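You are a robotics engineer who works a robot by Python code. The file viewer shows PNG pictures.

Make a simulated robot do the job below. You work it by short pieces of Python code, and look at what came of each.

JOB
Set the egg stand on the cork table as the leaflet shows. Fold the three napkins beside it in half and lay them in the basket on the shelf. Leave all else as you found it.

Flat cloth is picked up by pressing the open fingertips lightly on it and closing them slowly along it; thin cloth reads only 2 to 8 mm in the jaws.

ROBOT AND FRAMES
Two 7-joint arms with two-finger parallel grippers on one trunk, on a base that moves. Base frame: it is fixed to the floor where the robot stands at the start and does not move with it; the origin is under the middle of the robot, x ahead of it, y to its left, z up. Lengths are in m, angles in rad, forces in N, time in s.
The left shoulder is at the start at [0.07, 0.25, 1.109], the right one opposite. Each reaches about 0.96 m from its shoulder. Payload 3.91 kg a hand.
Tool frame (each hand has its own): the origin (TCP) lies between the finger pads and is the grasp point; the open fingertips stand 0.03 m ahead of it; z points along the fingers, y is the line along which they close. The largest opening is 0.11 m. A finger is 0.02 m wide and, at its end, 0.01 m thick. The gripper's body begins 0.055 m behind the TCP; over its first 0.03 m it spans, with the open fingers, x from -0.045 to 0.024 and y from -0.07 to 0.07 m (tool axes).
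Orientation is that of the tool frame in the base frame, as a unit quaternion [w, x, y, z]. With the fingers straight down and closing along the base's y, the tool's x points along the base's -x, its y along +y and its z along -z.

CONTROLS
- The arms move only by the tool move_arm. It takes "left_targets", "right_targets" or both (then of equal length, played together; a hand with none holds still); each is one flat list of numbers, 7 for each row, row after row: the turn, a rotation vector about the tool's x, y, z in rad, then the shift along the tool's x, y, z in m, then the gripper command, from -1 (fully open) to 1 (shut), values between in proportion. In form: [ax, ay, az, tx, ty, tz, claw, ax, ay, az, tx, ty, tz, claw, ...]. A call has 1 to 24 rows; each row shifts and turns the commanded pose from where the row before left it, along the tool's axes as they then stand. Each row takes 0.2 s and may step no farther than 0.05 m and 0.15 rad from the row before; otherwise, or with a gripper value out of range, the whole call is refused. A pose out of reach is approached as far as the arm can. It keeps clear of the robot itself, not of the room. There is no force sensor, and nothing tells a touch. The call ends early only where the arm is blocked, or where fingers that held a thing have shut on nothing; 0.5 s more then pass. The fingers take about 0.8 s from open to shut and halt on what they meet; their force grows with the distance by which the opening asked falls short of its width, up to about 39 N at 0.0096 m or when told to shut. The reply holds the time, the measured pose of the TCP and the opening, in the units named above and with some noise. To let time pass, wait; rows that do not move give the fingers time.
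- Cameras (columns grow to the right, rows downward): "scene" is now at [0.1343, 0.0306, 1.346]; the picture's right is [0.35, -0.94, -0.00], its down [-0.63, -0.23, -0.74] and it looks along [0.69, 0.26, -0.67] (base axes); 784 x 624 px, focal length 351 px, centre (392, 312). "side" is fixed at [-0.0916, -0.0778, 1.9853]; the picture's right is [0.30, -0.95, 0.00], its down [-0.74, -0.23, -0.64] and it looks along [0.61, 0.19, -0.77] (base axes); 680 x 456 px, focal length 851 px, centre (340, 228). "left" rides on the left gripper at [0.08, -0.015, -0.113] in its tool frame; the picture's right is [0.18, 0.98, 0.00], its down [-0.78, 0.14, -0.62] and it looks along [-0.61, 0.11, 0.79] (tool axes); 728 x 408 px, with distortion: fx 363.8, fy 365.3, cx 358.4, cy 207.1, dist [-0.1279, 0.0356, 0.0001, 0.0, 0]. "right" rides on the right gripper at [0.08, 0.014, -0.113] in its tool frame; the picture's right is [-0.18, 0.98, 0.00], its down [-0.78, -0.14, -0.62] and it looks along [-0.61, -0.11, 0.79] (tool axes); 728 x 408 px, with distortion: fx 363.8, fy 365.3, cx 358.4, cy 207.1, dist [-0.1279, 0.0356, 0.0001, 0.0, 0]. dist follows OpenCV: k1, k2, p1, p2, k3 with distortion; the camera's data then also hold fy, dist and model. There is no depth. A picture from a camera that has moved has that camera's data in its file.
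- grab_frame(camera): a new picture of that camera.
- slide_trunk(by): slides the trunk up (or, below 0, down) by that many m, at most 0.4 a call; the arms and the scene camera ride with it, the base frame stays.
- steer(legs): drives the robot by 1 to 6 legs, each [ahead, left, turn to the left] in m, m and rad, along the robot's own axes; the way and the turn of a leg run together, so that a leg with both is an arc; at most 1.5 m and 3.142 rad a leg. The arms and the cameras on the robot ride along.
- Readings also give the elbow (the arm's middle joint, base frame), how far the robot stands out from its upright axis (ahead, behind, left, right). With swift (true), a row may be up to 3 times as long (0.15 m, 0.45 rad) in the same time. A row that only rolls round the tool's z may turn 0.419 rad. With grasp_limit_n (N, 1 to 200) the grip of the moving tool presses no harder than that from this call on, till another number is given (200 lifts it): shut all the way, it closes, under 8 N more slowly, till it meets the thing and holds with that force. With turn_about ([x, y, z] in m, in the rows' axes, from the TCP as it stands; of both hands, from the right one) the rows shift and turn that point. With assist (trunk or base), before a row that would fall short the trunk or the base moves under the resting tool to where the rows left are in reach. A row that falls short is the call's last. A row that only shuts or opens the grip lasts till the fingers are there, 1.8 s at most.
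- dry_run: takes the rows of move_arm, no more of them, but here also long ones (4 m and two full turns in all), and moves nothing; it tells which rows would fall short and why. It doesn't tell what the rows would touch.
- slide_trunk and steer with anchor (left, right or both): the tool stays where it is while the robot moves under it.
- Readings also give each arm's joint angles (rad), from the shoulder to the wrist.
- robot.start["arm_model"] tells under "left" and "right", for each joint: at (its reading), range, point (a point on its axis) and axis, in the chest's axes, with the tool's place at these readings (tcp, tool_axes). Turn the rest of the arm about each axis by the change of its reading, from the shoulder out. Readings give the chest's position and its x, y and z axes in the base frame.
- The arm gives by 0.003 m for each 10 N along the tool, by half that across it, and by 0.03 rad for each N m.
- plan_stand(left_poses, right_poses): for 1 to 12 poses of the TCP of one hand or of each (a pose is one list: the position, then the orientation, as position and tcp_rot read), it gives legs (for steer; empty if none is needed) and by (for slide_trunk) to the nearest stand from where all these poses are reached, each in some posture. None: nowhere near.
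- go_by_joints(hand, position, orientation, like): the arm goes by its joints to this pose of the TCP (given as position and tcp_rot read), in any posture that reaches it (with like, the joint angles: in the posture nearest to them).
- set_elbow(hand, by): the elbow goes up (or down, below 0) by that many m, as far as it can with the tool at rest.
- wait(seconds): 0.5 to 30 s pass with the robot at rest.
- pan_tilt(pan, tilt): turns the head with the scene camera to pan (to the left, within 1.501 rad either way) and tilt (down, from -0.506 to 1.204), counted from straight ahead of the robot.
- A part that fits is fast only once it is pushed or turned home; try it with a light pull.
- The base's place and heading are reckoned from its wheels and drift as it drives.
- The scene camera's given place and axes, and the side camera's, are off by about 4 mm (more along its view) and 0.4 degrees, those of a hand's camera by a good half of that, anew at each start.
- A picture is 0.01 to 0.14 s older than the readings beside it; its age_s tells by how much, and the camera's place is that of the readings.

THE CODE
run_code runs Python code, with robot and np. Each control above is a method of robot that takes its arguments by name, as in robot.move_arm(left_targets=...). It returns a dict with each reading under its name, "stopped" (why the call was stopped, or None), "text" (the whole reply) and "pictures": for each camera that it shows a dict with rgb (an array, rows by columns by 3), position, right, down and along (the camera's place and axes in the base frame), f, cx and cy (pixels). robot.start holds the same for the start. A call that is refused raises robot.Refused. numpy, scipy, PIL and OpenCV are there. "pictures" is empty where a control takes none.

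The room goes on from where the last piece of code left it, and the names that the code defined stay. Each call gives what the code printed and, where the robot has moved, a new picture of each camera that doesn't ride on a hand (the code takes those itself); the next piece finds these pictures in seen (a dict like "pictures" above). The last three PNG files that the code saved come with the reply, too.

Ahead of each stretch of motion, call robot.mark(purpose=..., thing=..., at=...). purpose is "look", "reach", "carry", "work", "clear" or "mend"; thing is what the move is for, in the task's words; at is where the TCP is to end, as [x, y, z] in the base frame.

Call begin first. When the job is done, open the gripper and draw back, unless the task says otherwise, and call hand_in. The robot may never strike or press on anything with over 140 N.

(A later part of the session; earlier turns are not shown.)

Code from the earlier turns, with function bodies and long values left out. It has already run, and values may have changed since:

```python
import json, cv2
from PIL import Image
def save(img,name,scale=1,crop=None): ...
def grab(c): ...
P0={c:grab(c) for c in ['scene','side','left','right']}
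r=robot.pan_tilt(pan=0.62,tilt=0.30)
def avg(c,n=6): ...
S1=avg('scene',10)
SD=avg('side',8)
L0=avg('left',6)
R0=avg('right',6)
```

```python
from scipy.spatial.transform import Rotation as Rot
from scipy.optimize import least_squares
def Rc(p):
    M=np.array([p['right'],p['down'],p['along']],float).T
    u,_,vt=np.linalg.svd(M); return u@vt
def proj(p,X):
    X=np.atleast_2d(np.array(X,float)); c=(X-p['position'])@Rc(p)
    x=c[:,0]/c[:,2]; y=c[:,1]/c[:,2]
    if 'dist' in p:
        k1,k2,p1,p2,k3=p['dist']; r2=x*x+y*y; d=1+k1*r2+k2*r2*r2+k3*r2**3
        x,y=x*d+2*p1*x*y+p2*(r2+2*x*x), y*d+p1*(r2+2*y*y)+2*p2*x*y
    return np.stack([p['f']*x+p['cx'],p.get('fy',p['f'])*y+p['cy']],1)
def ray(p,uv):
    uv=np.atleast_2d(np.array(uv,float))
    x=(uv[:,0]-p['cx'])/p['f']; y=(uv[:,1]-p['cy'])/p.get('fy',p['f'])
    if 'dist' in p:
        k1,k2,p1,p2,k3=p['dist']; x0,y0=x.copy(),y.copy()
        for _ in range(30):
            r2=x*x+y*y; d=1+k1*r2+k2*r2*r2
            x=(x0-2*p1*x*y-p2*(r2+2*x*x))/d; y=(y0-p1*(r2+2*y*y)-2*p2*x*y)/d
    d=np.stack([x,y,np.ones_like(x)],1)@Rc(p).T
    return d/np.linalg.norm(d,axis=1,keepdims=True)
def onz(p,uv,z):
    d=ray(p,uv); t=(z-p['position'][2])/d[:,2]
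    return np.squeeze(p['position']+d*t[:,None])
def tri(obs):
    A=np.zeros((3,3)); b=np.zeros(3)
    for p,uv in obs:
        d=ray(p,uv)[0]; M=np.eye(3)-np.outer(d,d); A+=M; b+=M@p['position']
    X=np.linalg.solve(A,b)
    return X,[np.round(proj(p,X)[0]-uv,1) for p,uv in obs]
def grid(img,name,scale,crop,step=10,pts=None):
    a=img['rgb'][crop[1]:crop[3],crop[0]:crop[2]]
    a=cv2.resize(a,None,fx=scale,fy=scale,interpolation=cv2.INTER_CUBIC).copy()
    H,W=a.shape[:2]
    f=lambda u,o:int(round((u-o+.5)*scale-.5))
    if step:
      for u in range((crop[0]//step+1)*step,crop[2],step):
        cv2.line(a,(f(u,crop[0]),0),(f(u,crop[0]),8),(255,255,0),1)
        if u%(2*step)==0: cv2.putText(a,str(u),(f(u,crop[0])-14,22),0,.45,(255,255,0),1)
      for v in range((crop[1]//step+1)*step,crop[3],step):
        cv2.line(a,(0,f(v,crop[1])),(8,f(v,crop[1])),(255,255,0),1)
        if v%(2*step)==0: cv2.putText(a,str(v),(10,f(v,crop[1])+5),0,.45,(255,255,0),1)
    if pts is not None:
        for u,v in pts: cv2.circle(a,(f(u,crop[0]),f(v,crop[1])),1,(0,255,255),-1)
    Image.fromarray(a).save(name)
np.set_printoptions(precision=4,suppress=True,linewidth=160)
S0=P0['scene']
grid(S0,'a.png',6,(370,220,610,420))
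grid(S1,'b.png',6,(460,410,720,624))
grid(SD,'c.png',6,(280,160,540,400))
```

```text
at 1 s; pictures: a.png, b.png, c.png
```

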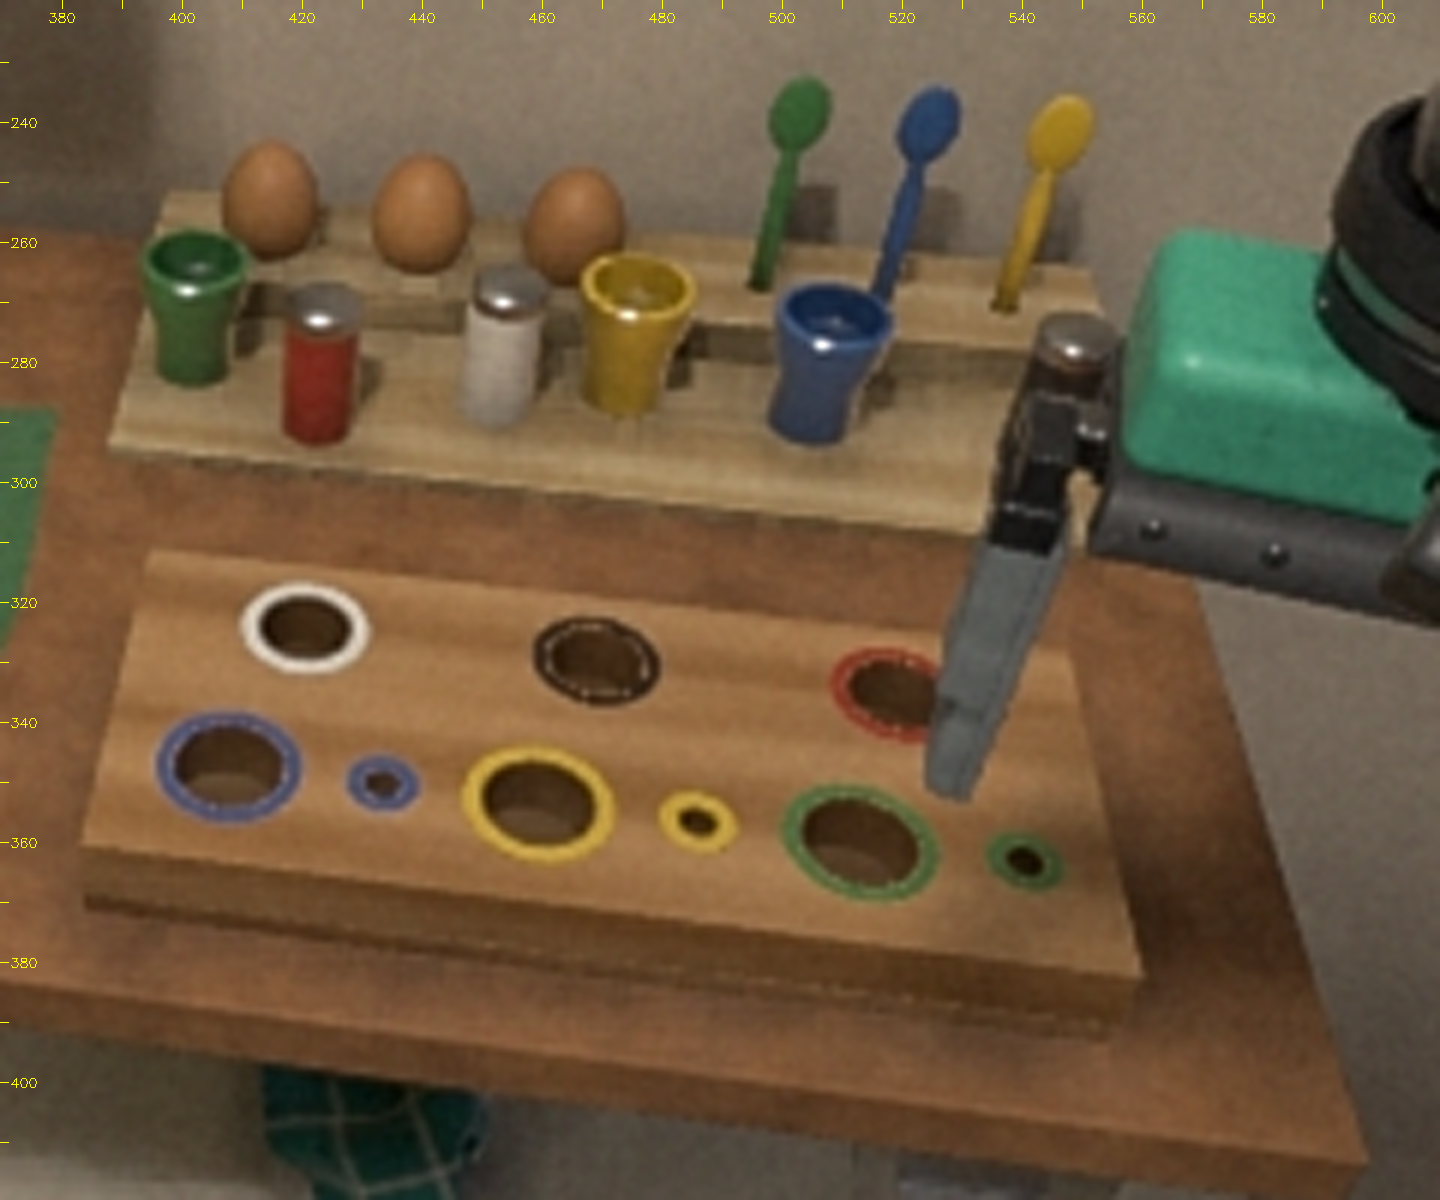

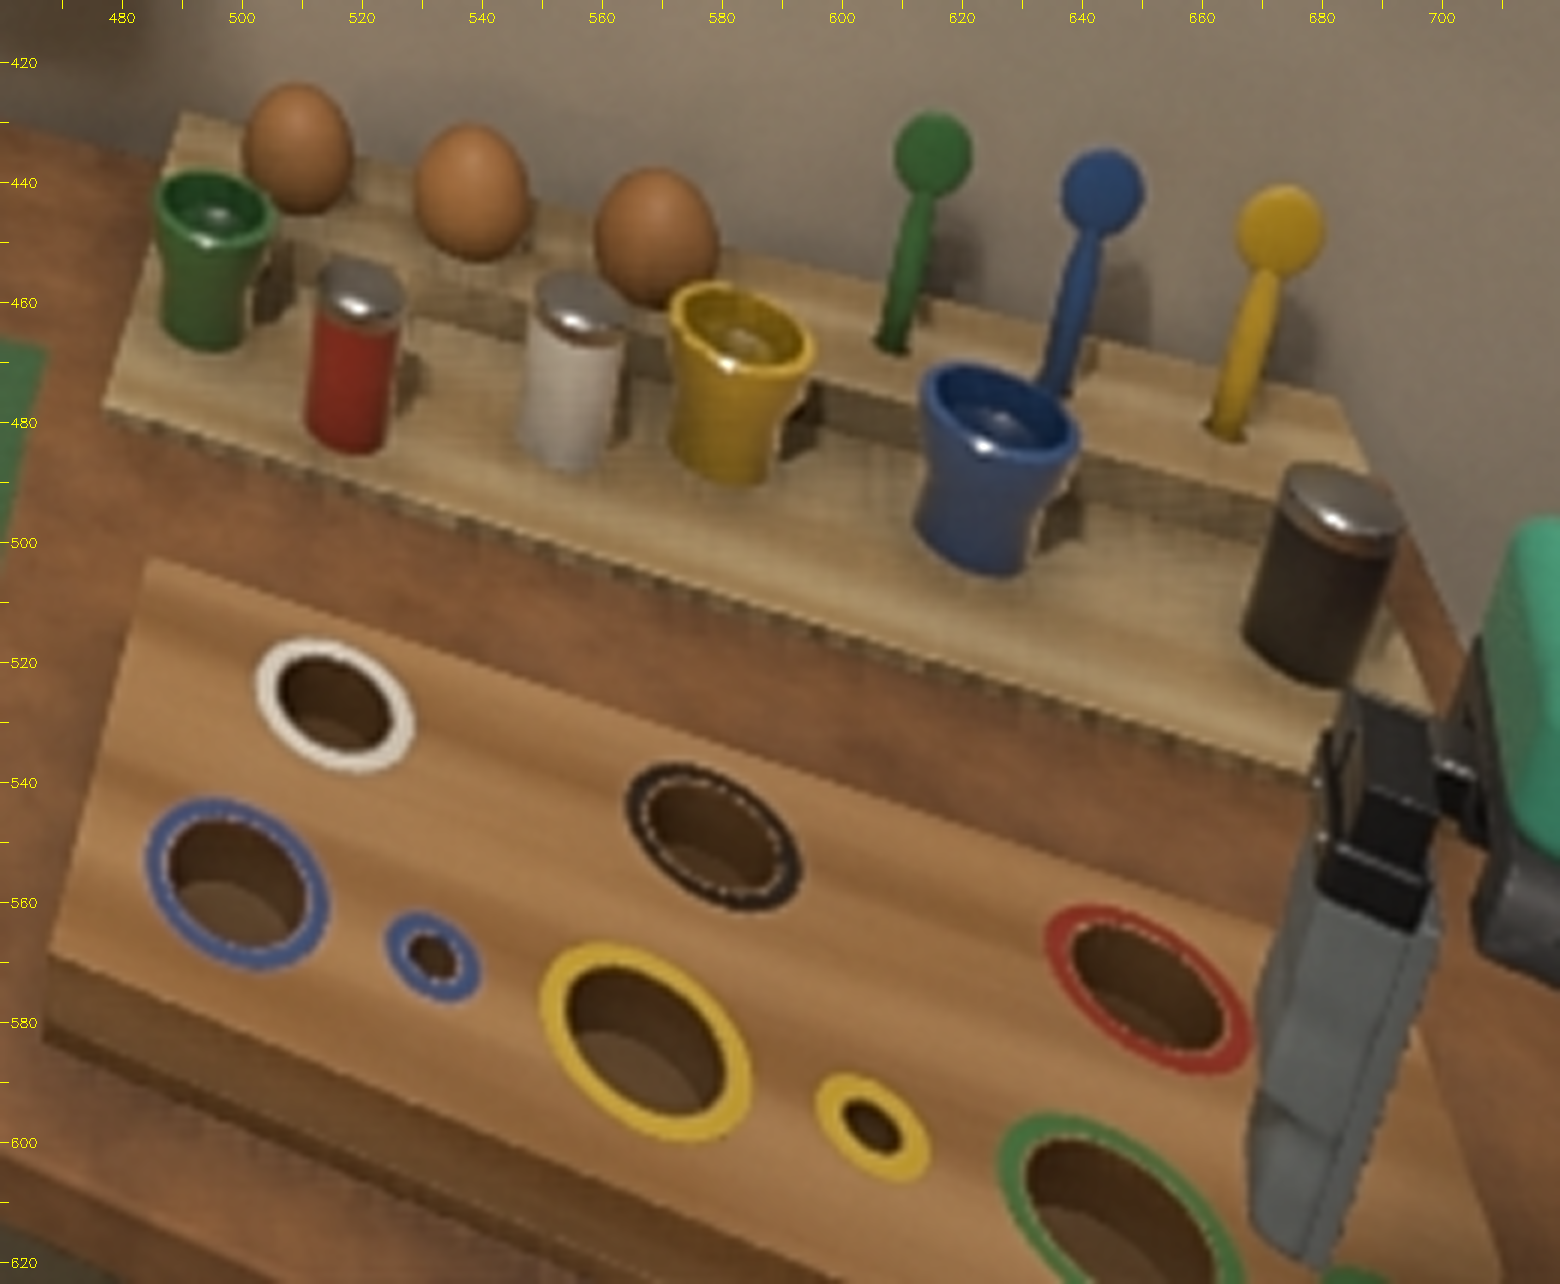

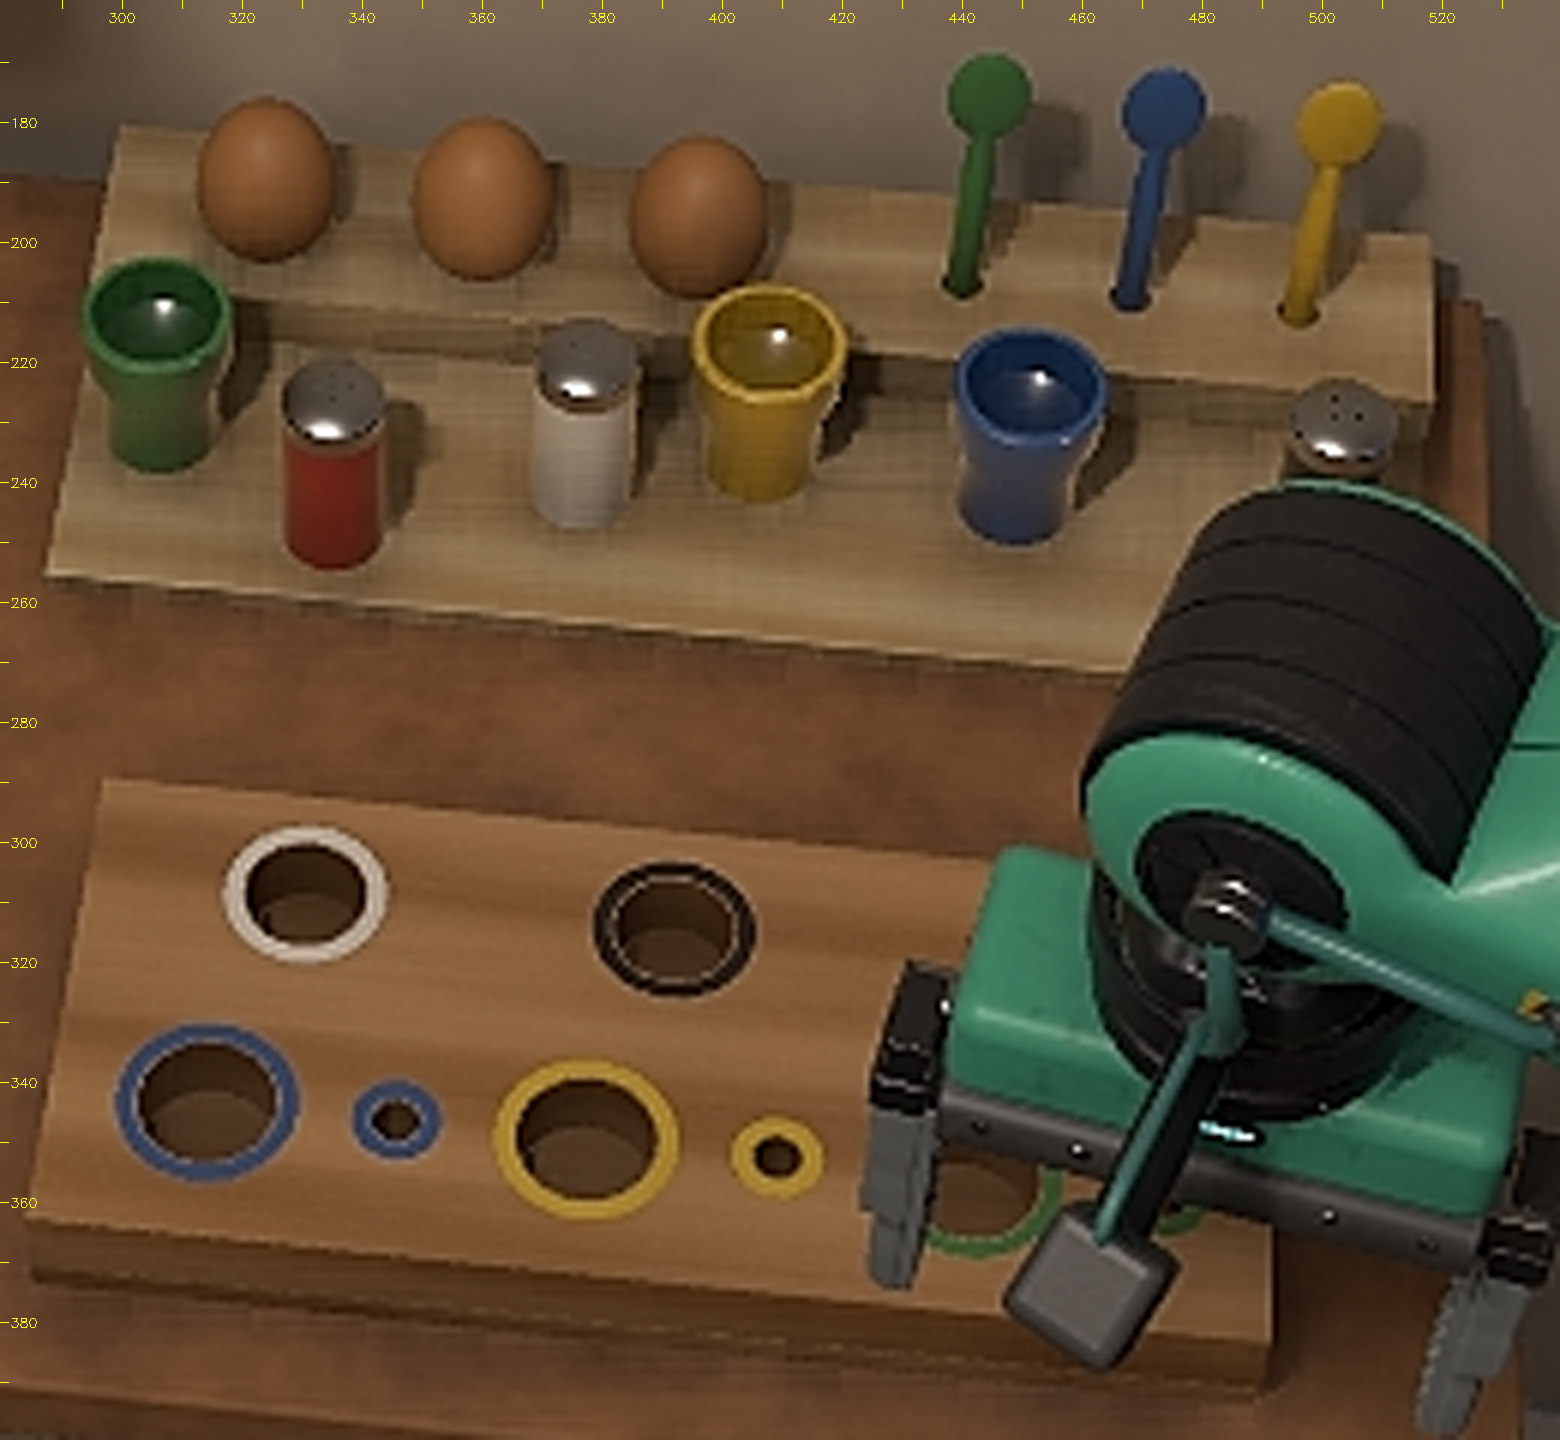

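```python
def cv(crop,s): return lambda x,y:(crop[0]+(x+.5)/s-.5, crop[1]+(y+.5)/s-.5)
a=cv((370,220),6); b=cv((460,410),6); c=cv((280,160),6); h=cv((0,0),2)
F={
'rW':[(S0,a(305,628)),(S1,b(335,705)),(SD,c(306,893)),(L0,h(221,268)),(R0,h(1229,348))],
'rK':[(S0,a(597,661)),(S1,b(713,836)),(SD,c(675,929)),(L0,h(43,275))],
'rR':[(S1,b(1148,989)),(R0,h(867,452))],
'rB':[(S0,a(229,766)),(S1,b(237,883)),(SD,c(207,1102)),(L0,h(198,124)),(R0,h(1273,222))],
'sB':[(S0,a(383,783)),(S1,b(433,956)),(SD,c(396,1120)),(L0,h(96,133)),(R0,h(1170,255))],
'rY':[(S0,a(539,804)),(S1,b(646,1041)),(SD,c(587,1139))],
'sY':[(S0,a(698,821)),(S1,b(873,1127)),(SD,c(777,1157))],
'rG':[(S0,a(860,842)),(R0,h(870,345))],
'sG':[(S0,a(1024,861)),(R0,h(775,376))],
'cFL':[(S0,a(81,843)),(S1,b(48,951)),(SD,c(27,1216)),(L0,h(260,20)),(R0,h(1372,117))],
'cBL':[(S0,a(149,550)),(S1,b(147,560)),(SD,c(103,779)),(L0,h(354,322)),(R0,h(1334,361))],
'cFR':[(S0,a(1142,976)),(SD,c(1272,1343)),(R0,h(697,329))],
'trayFL':[(S0,a(108,442)),(S1,b(104,404)),(SD,c(47,574)),(L0,h(469,427)),(R0,h(1333,434))],
'tabFR':[(S0,a(1367,1161)),(R0,h(559,292))],
'cupG':[(S0,a(195,261)),(S1,b(214,209)),(SD,c(157,314)),(R0,h(1331,560))],
'cupY':[(S0,a(637,287)),(S1,b(742,329)),(SD,c(770,344))],
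'cupB':[(S0,a(833,316)),(S1,b(1000,412)),(SD,c(1030,387)),(L0,h(50,552))],
'egg1':[(S0,a(270,200)),(S1,b(298,149)),(SD,c(267,180))],
'egg2':[(S0,a(421,212)),(S1,b(472,192)),(SD,c(483,198))],
'egg3':[(S0,a(575,226)),(S1,b(656,238)),(SD,c(699,216))],
'spG':[(S0,a(800,115)),(S1,b(933,155)),(SD,c(989,95)),(L0,h(85,682))],
'spB':[(S0,a(929,124)),(S1,b(1102,193)),(SD,c(1164,110))],
'spY':[(S0,a(1061,134)),(S1,b(1280,232)),(SD,c(1339,125))],
'shG':[(S0,a(760,286)),(S1,b(893,346)),(SD,c(962,286))],
'shY':[(S0,a(1004,306)),(S1,b(1226,431)),(SD,c(1298,315))],
'capR':[(S0,a(323,306)),(S1,b(360,289)),(SD,c(334,399))],
'capW':[(S0,a(510,290)),(S1,b(580,304)),(SD,c(587,359))],
'capK':[(S0,a(1076,338)),(S1,b(1342,501)),(SD,c(1343,421))],
}
X0={}
for k,o in F.items():
    X,res=tri(o); X0[k]=X; print(k,X,[tuple(r) for r in np.array(res).tolist()])
```

```text
rW [0.6563 0.1637 0.8269] [(-1.9, -0.7), (-3.2, -1.4), (4.4, 0.7), (-2.2, 2.1), (-2.0, -2.5)]
rK [0.6745 0.0636 0.8269] [(-2.1, -0.4), (-3.3, -0.8), (4.9, 1.0), (-1.9, 0.9)]
rR [ 0.6794 -0.0376  0.8451] [(-0.2, -1.5), (-0.7, -1.7)]
rB [0.5845 0.1685 0.8271] [(-2.2, -0.8), (-3.4, -1.5), (4.4, 0.9), (-2.4, 2.4), (-2.3, -2.0)]
sB [0.5946 0.1188 0.8274] [(-2.3, -0.8), (-3.5, -1.5), (4.7, 0.6), (-2.3, 1.8), (-1.7, -2.3)]
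rY [0.5857 0.0664 0.8503] [(-1.6, -1.8), (-2.3, -1.7), (3.8, 3.0)]
sY [0.5911 0.0187 0.8557] [(-1.4, -1.9), (-2.0, -1.9), (3.2, 3.2)]
rG [ 0.6169 -0.0326  0.8363] [(-0.6, -1.2), (-1.8, -1.7)]
sG [ 0.6312 -0.082   0.8313] [(-0.8, -1.1), (-2.0, -1.4)]
cFL [0.5386 0.2033 0.8252] [(-2.4, -0.9), (-3.2, -1.6), (4.1, 1.0), (-2.7, 3.4), (-2.9, -2.8)]
cBL [0.676  0.2297 0.8268] [(-1.9, -0.7), (-2.7, -1.6), (4.0, 0.6), (-1.9, 1.4), (-2.7, -2.3)]
cFR [ 0.5824 -0.1107  0.851 ] [(-1.5, -2.6), (2.7, 0.9), (0.5, -4.0)]
trayFL [0.7608 0.278  0.7988] [(-1.6, -0.3), (-2.6, -1.0), (3.6, -0.2), (-2.2, 2.1), (-2.2, -2.8)]
tabFR [ 0.5895 -0.1951  0.7832] [(-1.5, -0.5), (-2.2, 0.2)]
cupG [0.815  0.2591 0.8596] [(-1.2, -0.9), (-1.8, -1.1), (4.3, 0.8), (-0.5, -1.8)]
cupY [0.8473 0.0854 0.8677] [(-1.0, -1.0), (-2.2, -0.9), (3.7, 1.9)]
cupB [0.8671 0.0112 0.8565] [(-1.7, -0.2), (-3.3, -0.6), (4.5, 0.3), (-1.9, 0.0)]
egg1 [0.8842 0.2485 0.8479] [(-1.1, -0.4), (-1.8, -0.6), (4.0, 0.9)]
egg2 [0.8918 0.1835 0.8521] [(-1.1, -0.5), (-1.9, -0.8), (3.9, 1.3)]
egg3 [0.9008 0.1197 0.8545] [(-1.2, -0.7), (-1.9, -0.9), (3.8, 1.7)]
spG [0.931  0.0426 0.9054] [(-1.8, -0.3), (-2.8, -0.6), (4.5, -0.1), (-1.8, -1.1)]
spB [ 0.9222 -0.0072  0.918 ] [(-1.1, -0.9), (-2.0, -1.1), (3.4, 2.2)]
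spY [ 0.9289 -0.0555  0.92  ] [(-1.2, -1.0), (-1.9, -1.1), (3.2, 2.4)]
shG [0.9105 0.0409 0.8379] [(-1.1, -1.1), (-2.0, -0.9), (3.6, 2.2)]
shY [ 0.9245 -0.0556  0.8421] [(-1.0, -1.1), (-1.9, -1.0), (3.0, 2.4)]
capR [0.7953 0.1994 0.8642] [(-1.3, -0.6), (-2.0, -0.7), (4.2, 1.1)]
capW [0.8259 0.1329 0.869 ] [(-1.6, -1.1), (-1.9, -0.6), (4.3, 1.8)]
capK [ 0.8566 -0.0758  0.8785] [(-1.0, -1.4), (-2.3, -1.1), (3.1, 2.7)]
at 1 s; pictures: none, as the robot has not moved
```

```python
def corr(p,e):
    q=dict(p); R=Rc(p); R2=R@Rot.from_rotvec(e[3:6]).as_matrix()
    q['position']=p['position']+R@e[:3]; q['right'],q['down'],q['along']=R2.T; return q
camkey={id(S0):'scene',id(S1):'scene',id(SD):'side',id(L0):'left',id(R0):'right'}
cams=['scene','side','left','right']
sig={'scene':[.003,.003,.006,.005,.005,.005],'side':[.003,.003,.006,.005,.005,.005],'left':[.003]*3+[.005]*3,'right':[.003]*3+[.005]*3}
names=list(F)
top=['rW','rK','rR','rB','sB','rY','sY','rG','sG','cFL','cBL','cFR']
def unpack(x):
    E={c:x[6*i:6*i+6] for i,c in enumerate(cams)}
    X={k:x[24+3*i:27+3*i] for i,k in enumerate(names)}
    return E,X
def resid(x):
    E,X=unpack(x); r=[]
    cc={id(p):corr(p,E[camkey[id(p)]]) for p in [S0,S1,SD,L0,R0]}
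    for k in names:
        for p,uv in F[k]:
            r+=list((proj(cc[id(p)],X[k])[0]-uv)/(0.3 if k in top else 0.6))
    for c_ in cams: r+=list(E[c_]/sig[c_])
    zm=np.mean([X[k][2] for k in top])
    r+=[(X[k][2]-zm)/0.0003 for k in top]
    return np.array(r)
x0=np.concatenate([np.zeros(24)]+[X0[k] for k in names])
sol=least_squares(resid,x0,loss='soft_l1',x_scale=0.01)
E,X=unpack(sol.x)
for c_ in cams: print(c_,E[c_])
cc={id(p):corr(p,E[camkey[id(p)]]) for p in [S0,S1,SD,L0,R0]}
for k in names: print(k,X[k],[np.round(proj(cc[id(p)],X[k])[0]-uv,1).tolist() for p,uv in F[k]])
```

```text
scene [-0.0036 -0.0004  0.0015  0.0007 -0.0014  0.0024]
side [ 0.0018  0.0002 -0.0037 -0.0013  0.003  -0.0032]
left [-0.0056 -0.0003  0.0006  0.0009  0.0012 -0.0001]
right [ 0.0006 -0.0016  0.0005  0.0058 -0.0015 -0.0019]
rW [0.653  0.1634 0.829 ] [[0.0, 0.0], [-0.1, -0.0], [0.0, 0.1], [-0.1, 0.3], [0.0, -0.1]]
rK [0.672  0.0643 0.829 ] [[-0.1, -0.1], [0.0, 0.1], [0.0, 0.1], [-0.0, 0.1]]
rR [ 0.691  -0.0349  0.829 ] [[0.0, -0.1], [0.0, -0.1]]
rB [0.5818 0.1682 0.8291] [[-0.1, 0.0], [-0.1, 0.1], [-0.0, 0.1], [0.1, -0.1], [-0.1, 0.3]]
sB [0.5922 0.1188 0.8291] [[-0.1, -0.0], [0.1, 0.1], [0.1, -0.2], [0.1, -0.3], [0.0, 0.1]]
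rY [0.6011 0.0691 0.829 ] [[0.0, -0.1], [-0.1, 0.0], [0.1, 0.1]]
sY [0.611  0.0199 0.829 ] [[-0.1, 0.0], [-0.1, -0.0], [0.2, 0.0]]
rG [ 0.6197 -0.0298  0.829 ] [[-0.0, 0.1], [0.0, 0.1]]
sG [ 0.6303 -0.0796  0.829 ] [[0.4, -0.1], [0.1, -0.1]]
cFL [0.5359 0.2026 0.828 ] [[-0.1, -0.2], [0.2, -0.1], [-0.1, -0.2], [-0.3, 0.2], [0.1, -0.7]]
cBL [0.6721 0.2288 0.8293] [[-0.0, 0.1], [0.2, -0.3], [-0.0, 0.1], [0.2, -0.3], [-0.2, 0.1]]
cFR [ 0.5956 -0.1143  0.829 ] [[0.0, 0.1], [-0.1, -0.0], [-0.0, 0.0]]
trayFL [0.756  0.2767 0.8013] [[0.1, 0.5], [-0.1, 0.3], [-0.2, -0.3], [-0.2, 0.8], [0.0, -0.5]]
tabFR [ 0.5821 -0.1889  0.7905] [[-0.0, -0.0], [-0.0, 0.0]]
cupG [0.8161 0.2613 0.8559] [[-0.1, 0.2], [-0.1, 0.1], [-0.1, 0.1], [-0.0, 0.4]]
cupY [0.8575 0.0876 0.8581] [[0.3, -0.0], [-0.1, 0.1], [-0.1, -0.1]]
cupB [0.8647 0.0118 0.8573] [[0.2, 0.1], [-0.2, 0.1], [0.0, 0.1], [-0.0, 0.2]]
egg1 [0.8836 0.2497 0.8473] [[0.1, 0.1], [0.1, -0.0], [-0.2, -0.0]]
egg2 [0.8961 0.1857 0.8475] [[0.2, 0.2], [0.1, -0.1], [-0.2, -0.0]]
egg3 [0.9095 0.1221 0.8465] [[0.0, 0.1], [0.1, -0.1], [-0.1, -0.0]]
spG [0.9281 0.0432 0.9065] [[-0.1, -0.2], [-0.1, -0.2], [0.1, -0.2], [-0.1, -0.4]]
spB [ 0.9363 -0.0064  0.9071] [[0.0, 0.1], [-0.0, -0.1], [0.0, 0.0]]
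spY [ 0.945  -0.0558  0.9079] [[-0.1, 0.0], [0.0, -0.1], [0.0, 0.0]]
shG [0.9244 0.0426 0.8257] [[0.0, -0.1], [-0.1, 0.1], [0.0, 0.0]]
shY [ 0.9431 -0.056   0.8263] [[0.0, 0.0], [0.0, 0.0], [-0.1, -0.1]]
capR [0.7967 0.2011 0.8618] [[0.1, -0.0], [0.1, 0.1], [-0.2, -0.1]]
capW [0.8327 0.1355 0.8621] [[-0.3, -0.3], [0.1, 0.2], [0.1, 0.0]]
capK [ 0.8745 -0.0768  0.863 ] [[0.1, -0.2], [-0.2, 0.1], [0.1, 0.1]]
at 1 s; pictures: none, as the robot has not moved
```

```python
E0={k:v.copy() for k,v in E.items()}
S0c,S1c,SDc,L0c,R0c=[cc[id(p)] for p in [S0,S1,SD,L0,R0]]
grid(S0,'a.png',4,(0,70,400,390))
grid(S1,'b.png',4,(110,250,510,580))
grid(SD,'c.png',4,(0,100,320,400))
```

```text
at 1 s; pictures: a.png, b.png, c.png
```

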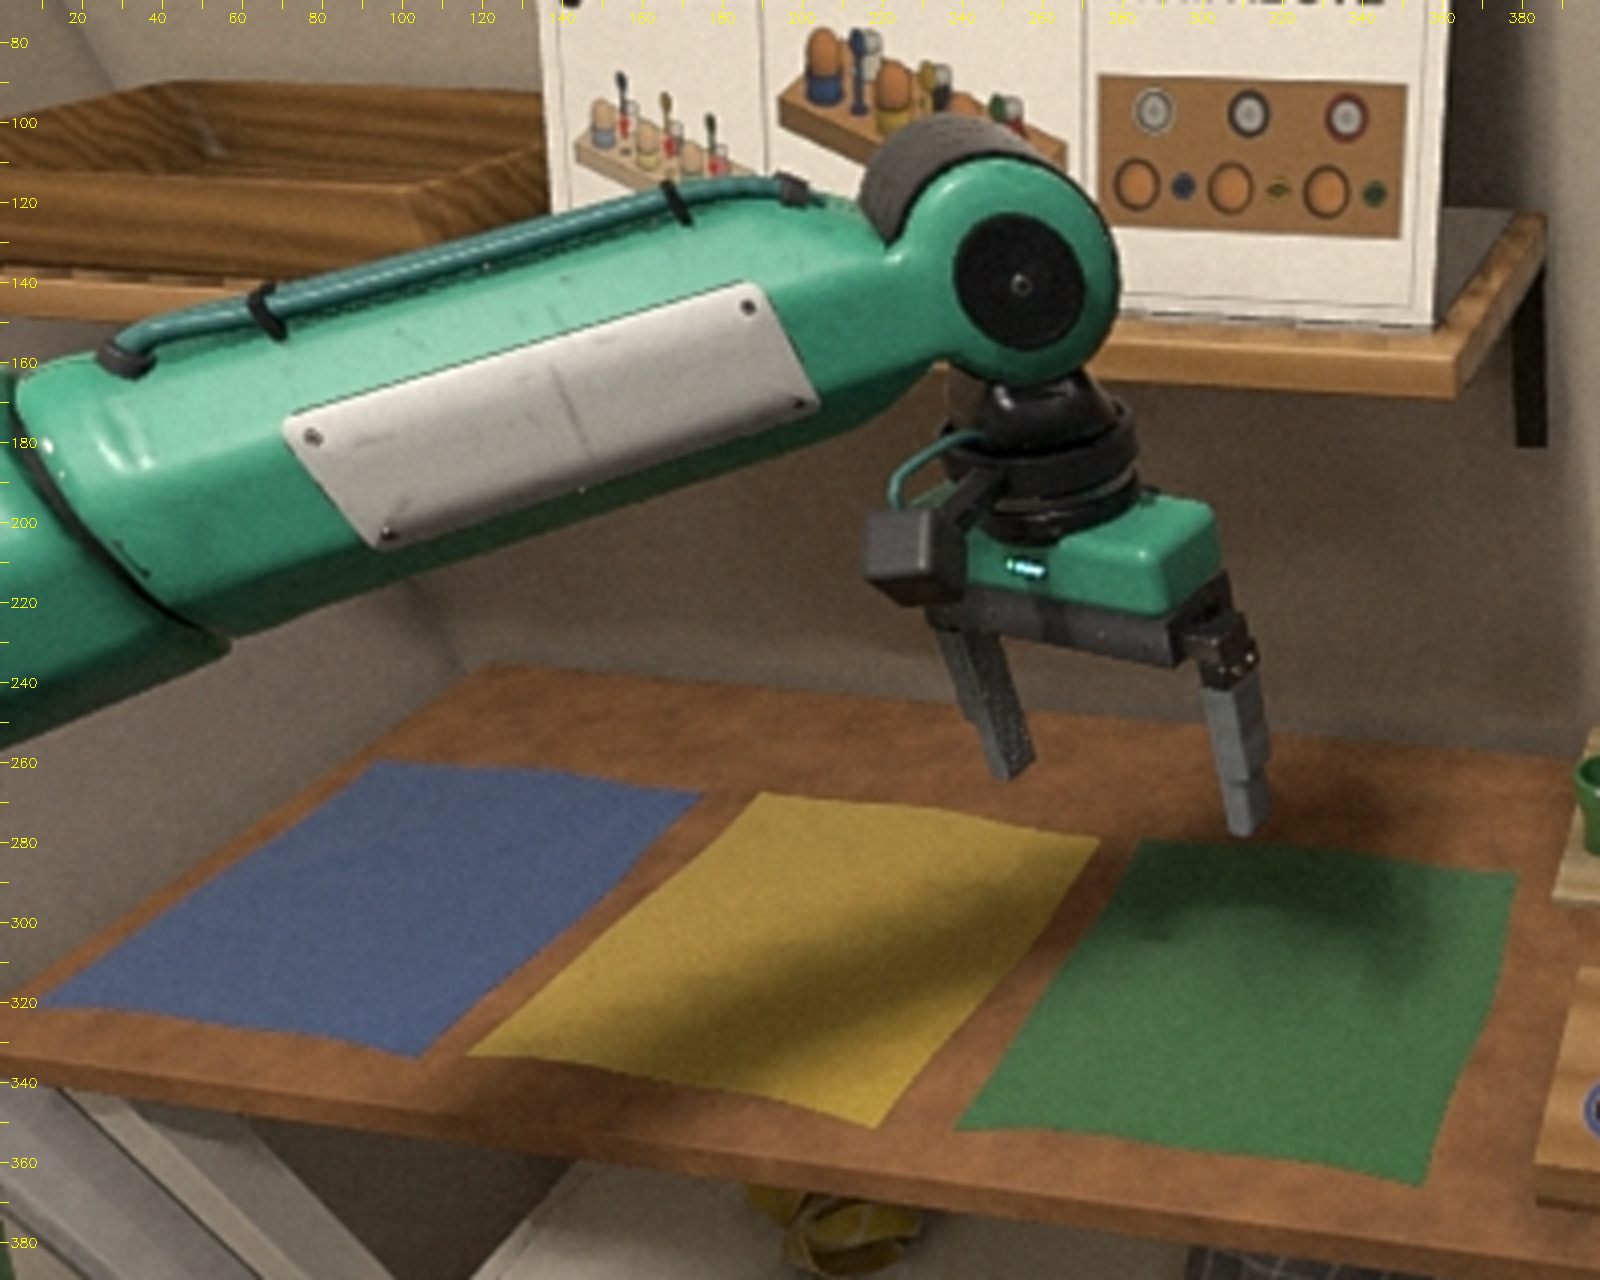

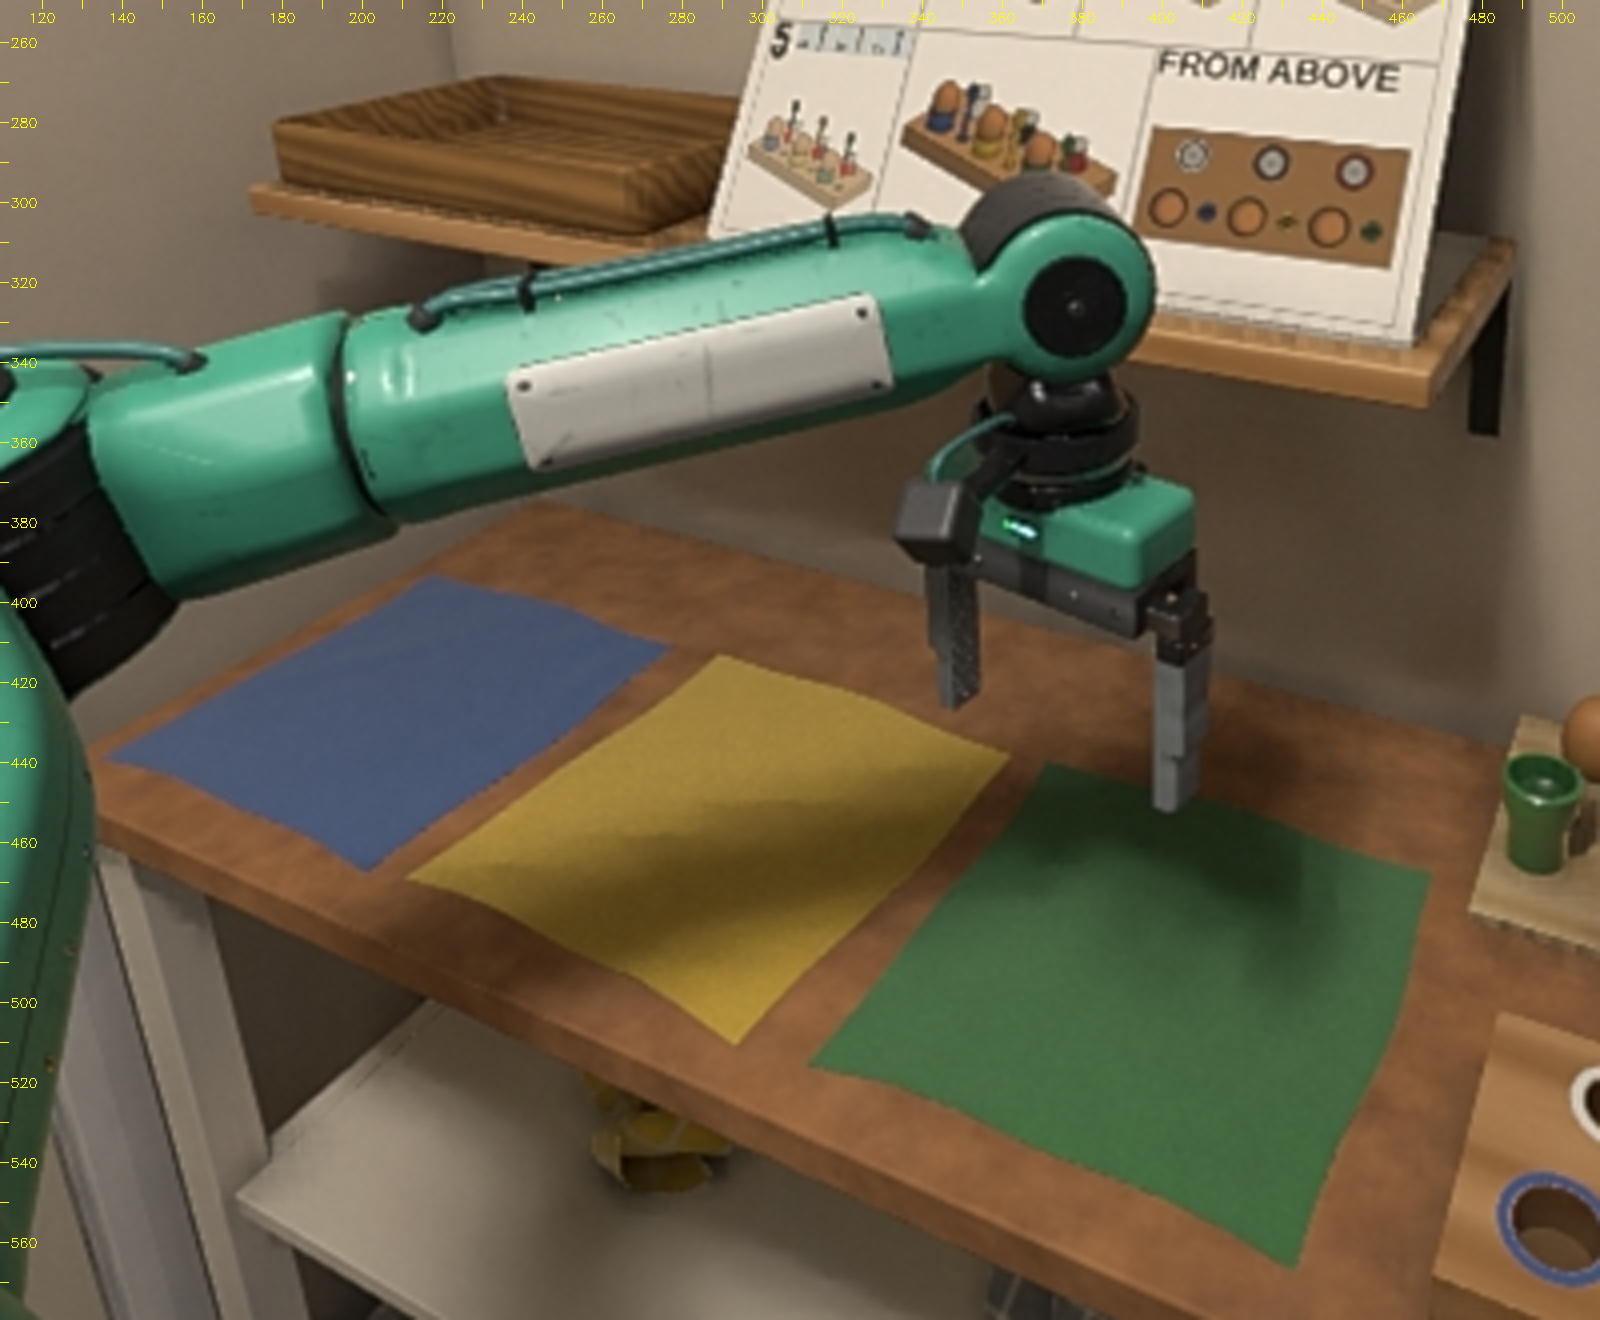

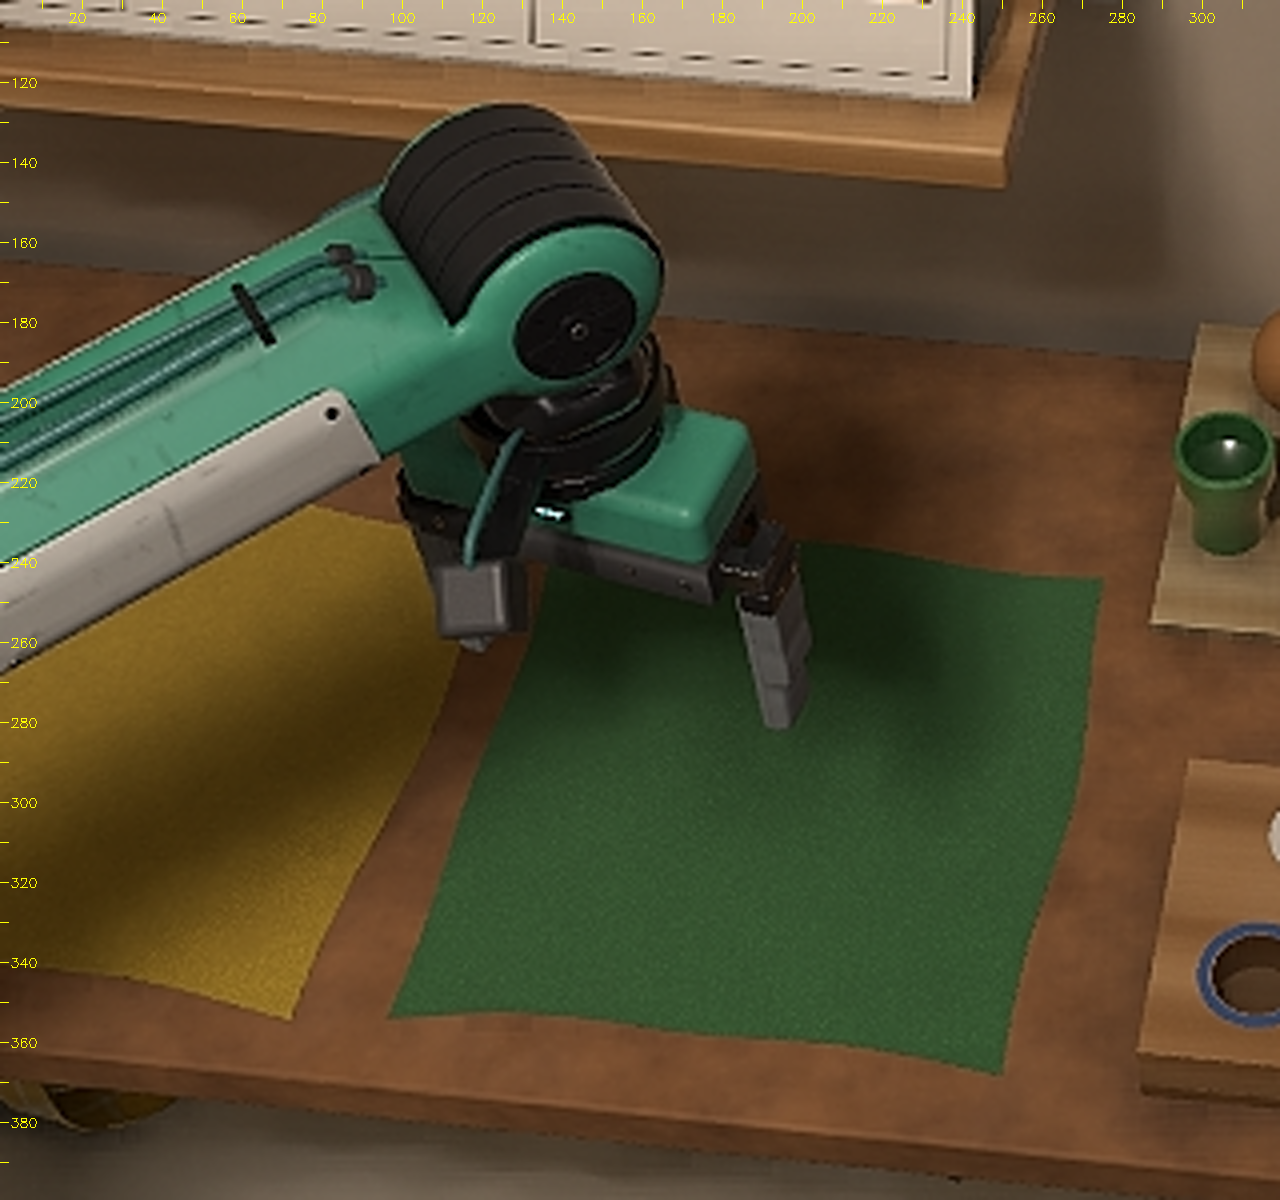

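```python
a=cv((0,70),4); b=cv((110,250),4); c=cv((0,100),4)
TH=0.189
U=np.array([np.cos(TH),np.sin(TH),0]); V=np.array([-np.sin(TH),np.cos(TH),0]); Z=np.array([0,0,1.])
RT=np.array([U,V,Z]).T
T=lambda X:np.array(X)@RT      # base->table axes
B=lambda X:np.array(X)@RT.T
G={
'gFL':[(S0c,a(953,1130)),(S1c,b(808,1063)),(SDc,c(387,1018))],
'gFR':[(S0c,a(1424,1186)),(S1c,b(1297,1269)),(SDc,c(1002,1076)),(L0c,h(426,3)),(R0c,h(1449,58))],
'gBR':[(S0c,a(1518,874)),(S1c,b(1431,873)),(SDc,c(1102,578)),(L0c,h(519,455)),(R0c,h(1362,444))],
'gBL':[(S0c,a(1141,840)),(S1c,b(1047,760)),(L0c,h(923,449))],
'yFR':[(S0c,a(877,1128)),(S1c,b(736,1046)),(SDc,c(291,1021))],
'yBL':[(S0c,a(761,791)),(S1c,b(719,653)),(L0c,h(1320,454))],
'bBR':[(S0c,a(706,792)),(S1c,b(677,647)),(L0c,h(1374,445))],
'shelfFRtop':[(S0c,a(1452,358)),(S1c,b(1428,373)),(SDc,c(1004,150))],
'shelfFRbot':[(S0c,a(1454,398)),(S1c,b(1426,408)),(SDc,c(1004,187))],
'shelfBR':[(S0c,a(1545,213)),(S1c,b(1516,240)),(SDc,(276.5,37.5))],
'leafFR':[(S0c,a(1434,326)),(S1c,b(1415,343)),(SDc,c(972,100))],
'baskFRtop':[(S0c,a(410,192)),(S1c,b(628,177))],
'baskBLtop':[(S0c,a(170,81)),(S1c,b(492,75))],
}
for k,o in G.items():
    Xk,res=tri(o); print(k,Xk,T(Xk),np.array(res).tolist())
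zt=0.794
for k,uv in {'yFL':b(404,877),'yBR':b(1011,756),'bFR':b(366,873),'bFL':b(101,759),'bBL':b(429,575),'tabBL':b(548,498),'tabF1':b(100,815),'tabF2':b(1250,1310),'tabLeft':b(90,745),'tabB':b(1500,745)}.items():
    print(k,T(onz(S1c,uv,zt)))
for k in names: print(k,T(X[k]))
```

```text
gFL [0.4776 0.5047 0.7952] [0.564  0.406  0.7952] [[-0.3, -0.2], [-0.2, 0.7], [0.3, -0.6]]
gFR [0.527  0.2587 0.7953] [0.5662 0.1551 0.7953] [[-0.2, 0.2], [-0.4, 0.5], [-0.2, -0.6], [-0.9, -0.0], [-0.5, 0.7]]
gBR [0.7748 0.3067 0.7974] [0.8186 0.1557 0.7974] [[0.1, -0.2], [0.2, 0.2], [-0.2, 0.2], [0.3, -0.1], [0.1, 0.2]]
gBL [0.7227 0.5493 0.7991] [0.8131 0.4038 0.7991] [[-0.2, -0.4], [0.1, 0.6], [0.1, 0.3]]
yFR [0.4627 0.5393 0.7987] [0.5557 0.4428 0.7987] [[-0.3, -0.0], [0.0, 0.3], [0.2, -0.3]]
yBL [0.6772 0.8158 0.802 ] [0.8184 0.674  0.802 ] [[-0.1, 0.1], [0.4, 0.5], [1.5, 0.9]]
bBR [0.661  0.8439 0.8054] [0.8078 0.7047 0.8054] [[0.4, 0.1], [-0.0, 0.4], [1.2, 0.7]]
shelfFRtop [0.7001 0.2971 1.1363] [0.7434 0.1603 1.1363] [[0.1, -0.3], [0.2, 0.3], [-0.4, -0.0]]
shelfFRbot [0.6978 0.2966 1.12  ] [0.7411 0.1603 1.12  ] [[-0.1, -0.2], [-0.1, 0.2], [0.2, -0.0]]
shelfBR [0.9214 0.3391 1.1376] [0.9687 0.1599 1.1376] [[0.2, -0.2], [0.2, 0.2], [-0.6, -0.1]]
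leafFR [0.7142 0.3121 1.1435] [0.7601 0.1723 1.1435] [[-0.2, -0.3], [-0.6, 0.2], [1.0, -0.1]]
baskFRtop [0.5926 0.7368 1.1888] [0.7205 0.6123 1.1888] [[-0.2, 0.1], [0.2, -0.1]]
baskBLtop [0.764  1.1607 1.1777] [0.9685 0.9965 1.1777] [[-0.1, 0.0], [0.0, -0.0]]
yFL [0.573  0.7002 0.794 ]
yBR [0.8147 0.4317 0.794 ]
bFR [0.5661 0.7233 0.794 ]
bFL [0.5659 0.9742 0.794 ]
bBL [0.8199 0.9752 0.794 ]
tabBL [0.9596 0.9909 0.794 ]
tabF1 [0.5323 0.918  0.794 ]
tabF2 [0.544  0.1673 0.794 ]
tabLeft [0.5718 0.9962 0.794 ]
tabB [0.958  0.1425 0.794 ]
rW [0.6721 0.0378 0.829 ]
rK [ 0.6722 -0.0631  0.829 ]
rR [ 0.6721 -0.1641  0.829 ]
rB [0.603  0.0559 0.8291]
sB [0.604  0.0055 0.8291]
rY [ 0.6034 -0.0451  0.829 ]
sY [ 0.6039 -0.0953  0.829 ]
rG [ 0.6031 -0.1457  0.829 ]
sG [ 0.6041 -0.1966  0.829 ]
cFL [0.5644 0.0983 0.828 ]
cBL [0.7031 0.0985 0.8293]
cFR [ 0.5635 -0.2242  0.829 ]
trayFL [0.7945 0.1297 0.8013]
tabFR [ 0.5363 -0.2949  0.7905]
cupG [0.8507 0.1033 0.8559]
cupY [ 0.8587 -0.0751  0.8581]
cupB [ 0.8515 -0.1509  0.8573]
egg1 [0.9148 0.0793 0.8473]
egg2 [0.915  0.014  0.8475]
egg3 [ 0.9163 -0.051   0.8465]
spG [ 0.9197 -0.1319  0.9065]
spB [ 0.9184 -0.1822  0.9071]
spY [ 0.9177 -0.2323  0.9079]
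shG [ 0.916  -0.1318  0.8257]
shY [ 0.9158 -0.2322  0.8263]
capR [0.8203 0.0479 0.8618]
capW [ 0.8433 -0.0234  0.8621]
capK [ 0.8445 -0.2398  0.863 ]
at 1 s; pictures: none, as the robot has not moved
```

```python
from scipy.ndimage import map_coordinates, gaussian_filter
def samp(img,uv):
    return np.stack([map_coordinates(img[...,i],[uv[...,1],uv[...,0]],order=1,mode='nearest') for i in range(3)],-1)
def ortho(p,z,u0,u1,v0,v1,res=0.0005,fr=None):
    us=np.arange(u1,u0,-res); vs=np.arange(v1,v0,-res)
    UU,VV=np.meshgrid(us,vs,indexing='ij')
    Pw=B(np.stack([UU.ravel(),VV.ravel(),np.full(UU.size,z)],1))
    uv=proj(p,Pw).reshape(UU.shape+(2,)).astype(np.float32)
    return cv2.remap(p['rgb'],uv[...,0],uv[...,1],cv2.INTER_CUBIC)
def radial(p,C,rmax=0.03):
    rs=np.arange(0,rmax,0.00025); th=np.linspace(0,2*np.pi,72,endpoint=False)
    Pw=C+np.stack([np.outer(rs,np.cos(th)),np.outer(rs,np.sin(th)),np.zeros((len(rs),72))],-1)
    uv=proj(p,Pw.reshape(-1,3)).reshape(len(rs),72,2)
    v=np.median(samp(p['rgb'].astype(float),uv),1); g=np.linalg.norm(np.gradient(v,axis=0),axis=1)
    pk=[i for i in range(1,len(g)-1) if g[i]>g[i-1] and g[i]>=g[i+1] and g[i]>0.3*g.max()]
    return [round(rs[i]*1000,2) for i in pk]
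for k in ['rW','rK','rR','rB','rY','rG','sB','sY','sG']:
    print(k,[radial(p,X[k],0.027 if k[0]=='r' else 0.016) for p in (SDc,L0c,R0c,S1c)])
def onu(p,uv,u):
    d=ray(p,uv)[0]; t=(u-p['position']@U)/(d@U); return T(p['position']+t*d)
def onv(p,uv,v):
    d=ray(p,uv)[0]; t=(v-p['position']@V)/(d@V); return T(p['position']+t*d)
print('corner',onu(S1c,(185,0),0.972),onu(S1c,(222,268),0.972))
for k,uv in {'bFLtop':b(272,123),'bFLbot':b(283,182),'bFRtop':b(628,177),'bFRbot':b(632,234),'shelfFL':b(250,188)}.items():
    print(k,onu(S1c,uv,0.755 if k[0]=='b' else 0.743))
print('bracket',[T(tri([(S0c,a(1546,445)),(S1c,b(1497,435)),(SDc,(279.5,99.5))])[0])])
Image.fromarray(np.vstack([ortho(p,0.829,0.55,0.72,-0.24,0.11,0.0004) for p in (SDc,R0c,L0c)])).save('o.png')
```

```text
rW [[np.float64(16.75), np.float64(21.75), np.float64(22.5)], [np.float64(16.5), np.float64(22.25)], [np.float64(16.75), np.float64(22.25)], [np.float64(15.75), np.float64(17.0), np.float64(22.0)]]
rK [[np.float64(15.25), np.float64(18.0), np.float64(22.0)], [np.float64(17.5), np.float64(22.75)], [np.float64(17.75), np.float64(18.5), np.float64(22.25), np.float64(23.25), np.float64(24.75), np.float64(25.25)], [np.float64(15.5), np.float64(18.0), np.float64(21.75), np.float64(22.5)]]
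rR [[np.float64(19.5), np.float64(23.5), np.float64(24.5), np.float64(25.0), np.float64(25.5)], [np.float64(1.75), np.float64(2.75), np.float64(4.25), np.float64(18.5), np.float64(20.0), np.float64(20.5), np.float64(21.0), np.float64(22.0), np.float64(22.75)], [np.float64(15.75), np.float64(16.25), np.float64(18.25), np.float64(21.75), np.float64(22.25)], [np.float64(15.25), np.float64(18.0), np.float64(21.0), np.float64(21.75)]]
rB [[np.float64(17.75), np.float64(18.25), np.float64(20.0), np.float64(24.0)], [np.float64(17.0), np.float64(18.25), np.float64(20.0), np.float64(23.75), np.float64(25.5)], [np.float64(18.25), np.float64(19.75), np.float64(24.0)], [np.float64(18.0), np.float64(23.5), np.float64(24.0)]]
rY [[np.float64(18.75), np.float64(24.0)], [np.float64(19.5), np.float64(20.5)], [np.float64(17.25), np.float64(18.0), np.float64(19.5), np.float64(23.5), np.float64(24.5)], [np.float64(17.75), np.float64(24.0)]]
rG [[np.float64(8.0), np.float64(8.75), np.float64(10.75), np.float64(11.25), np.float64(12.0), np.float64(14.5), np.float64(15.25), np.float64(17.5), np.float64(19.75), np.float64(22.0), np.float64(23.25), np.float64(24.5)], [np.float64(20.5)], [np.float64(18.25), np.float64(24.0)], [np.float64(18.75), np.float64(24.5)]]
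sB [[np.float64(5.5), np.float64(7.0), np.float64(8.0), np.float64(11.75)], [np.float64(5.75), np.float64(12.0)], [np.float64(5.75), np.float64(6.25), np.float64(12.0)], [np.float64(5.75), np.float64(7.5), np.float64(11.25), np.float64(12.25), np.float64(13.0)]]
sY [[np.float64(6.25), np.float64(12.25)], [np.float64(7.0), np.float64(9.5)], [np.float64(10.75), np.float64(13.25), np.float64(14.25)], [np.float64(5.75), np.float64(7.25), np.float64(12.0)]]
sG [[np.float64(8.75), np.float64(9.5), np.float64(10.25), np.float64(12.0), np.float64(12.75), np.float64(14.25), np.float64(14.75)], [np.float64(1.5), np.float64(2.25), np.float64(2.75), np.float64(8.25)], [np.float64(5.0), np.float64(6.25), np.float64(12.25)], [np.float64(12.5)]]
corner [0.972  1.0383 1.9166] [0.972  1.0508 1.1744]
bFLtop [0.755  0.9659 1.1822]
bFLbot [0.755  0.9661 1.1403]
bFRtop [0.755  0.6472 1.1769]
bFRbot [0.755  0.6493 1.1411]
shelfFL [0.743  0.9845 1.1369]
bracket [array([0.9623, 0.1604, 1.0124])]
at 1 s; pictures: o.png
```

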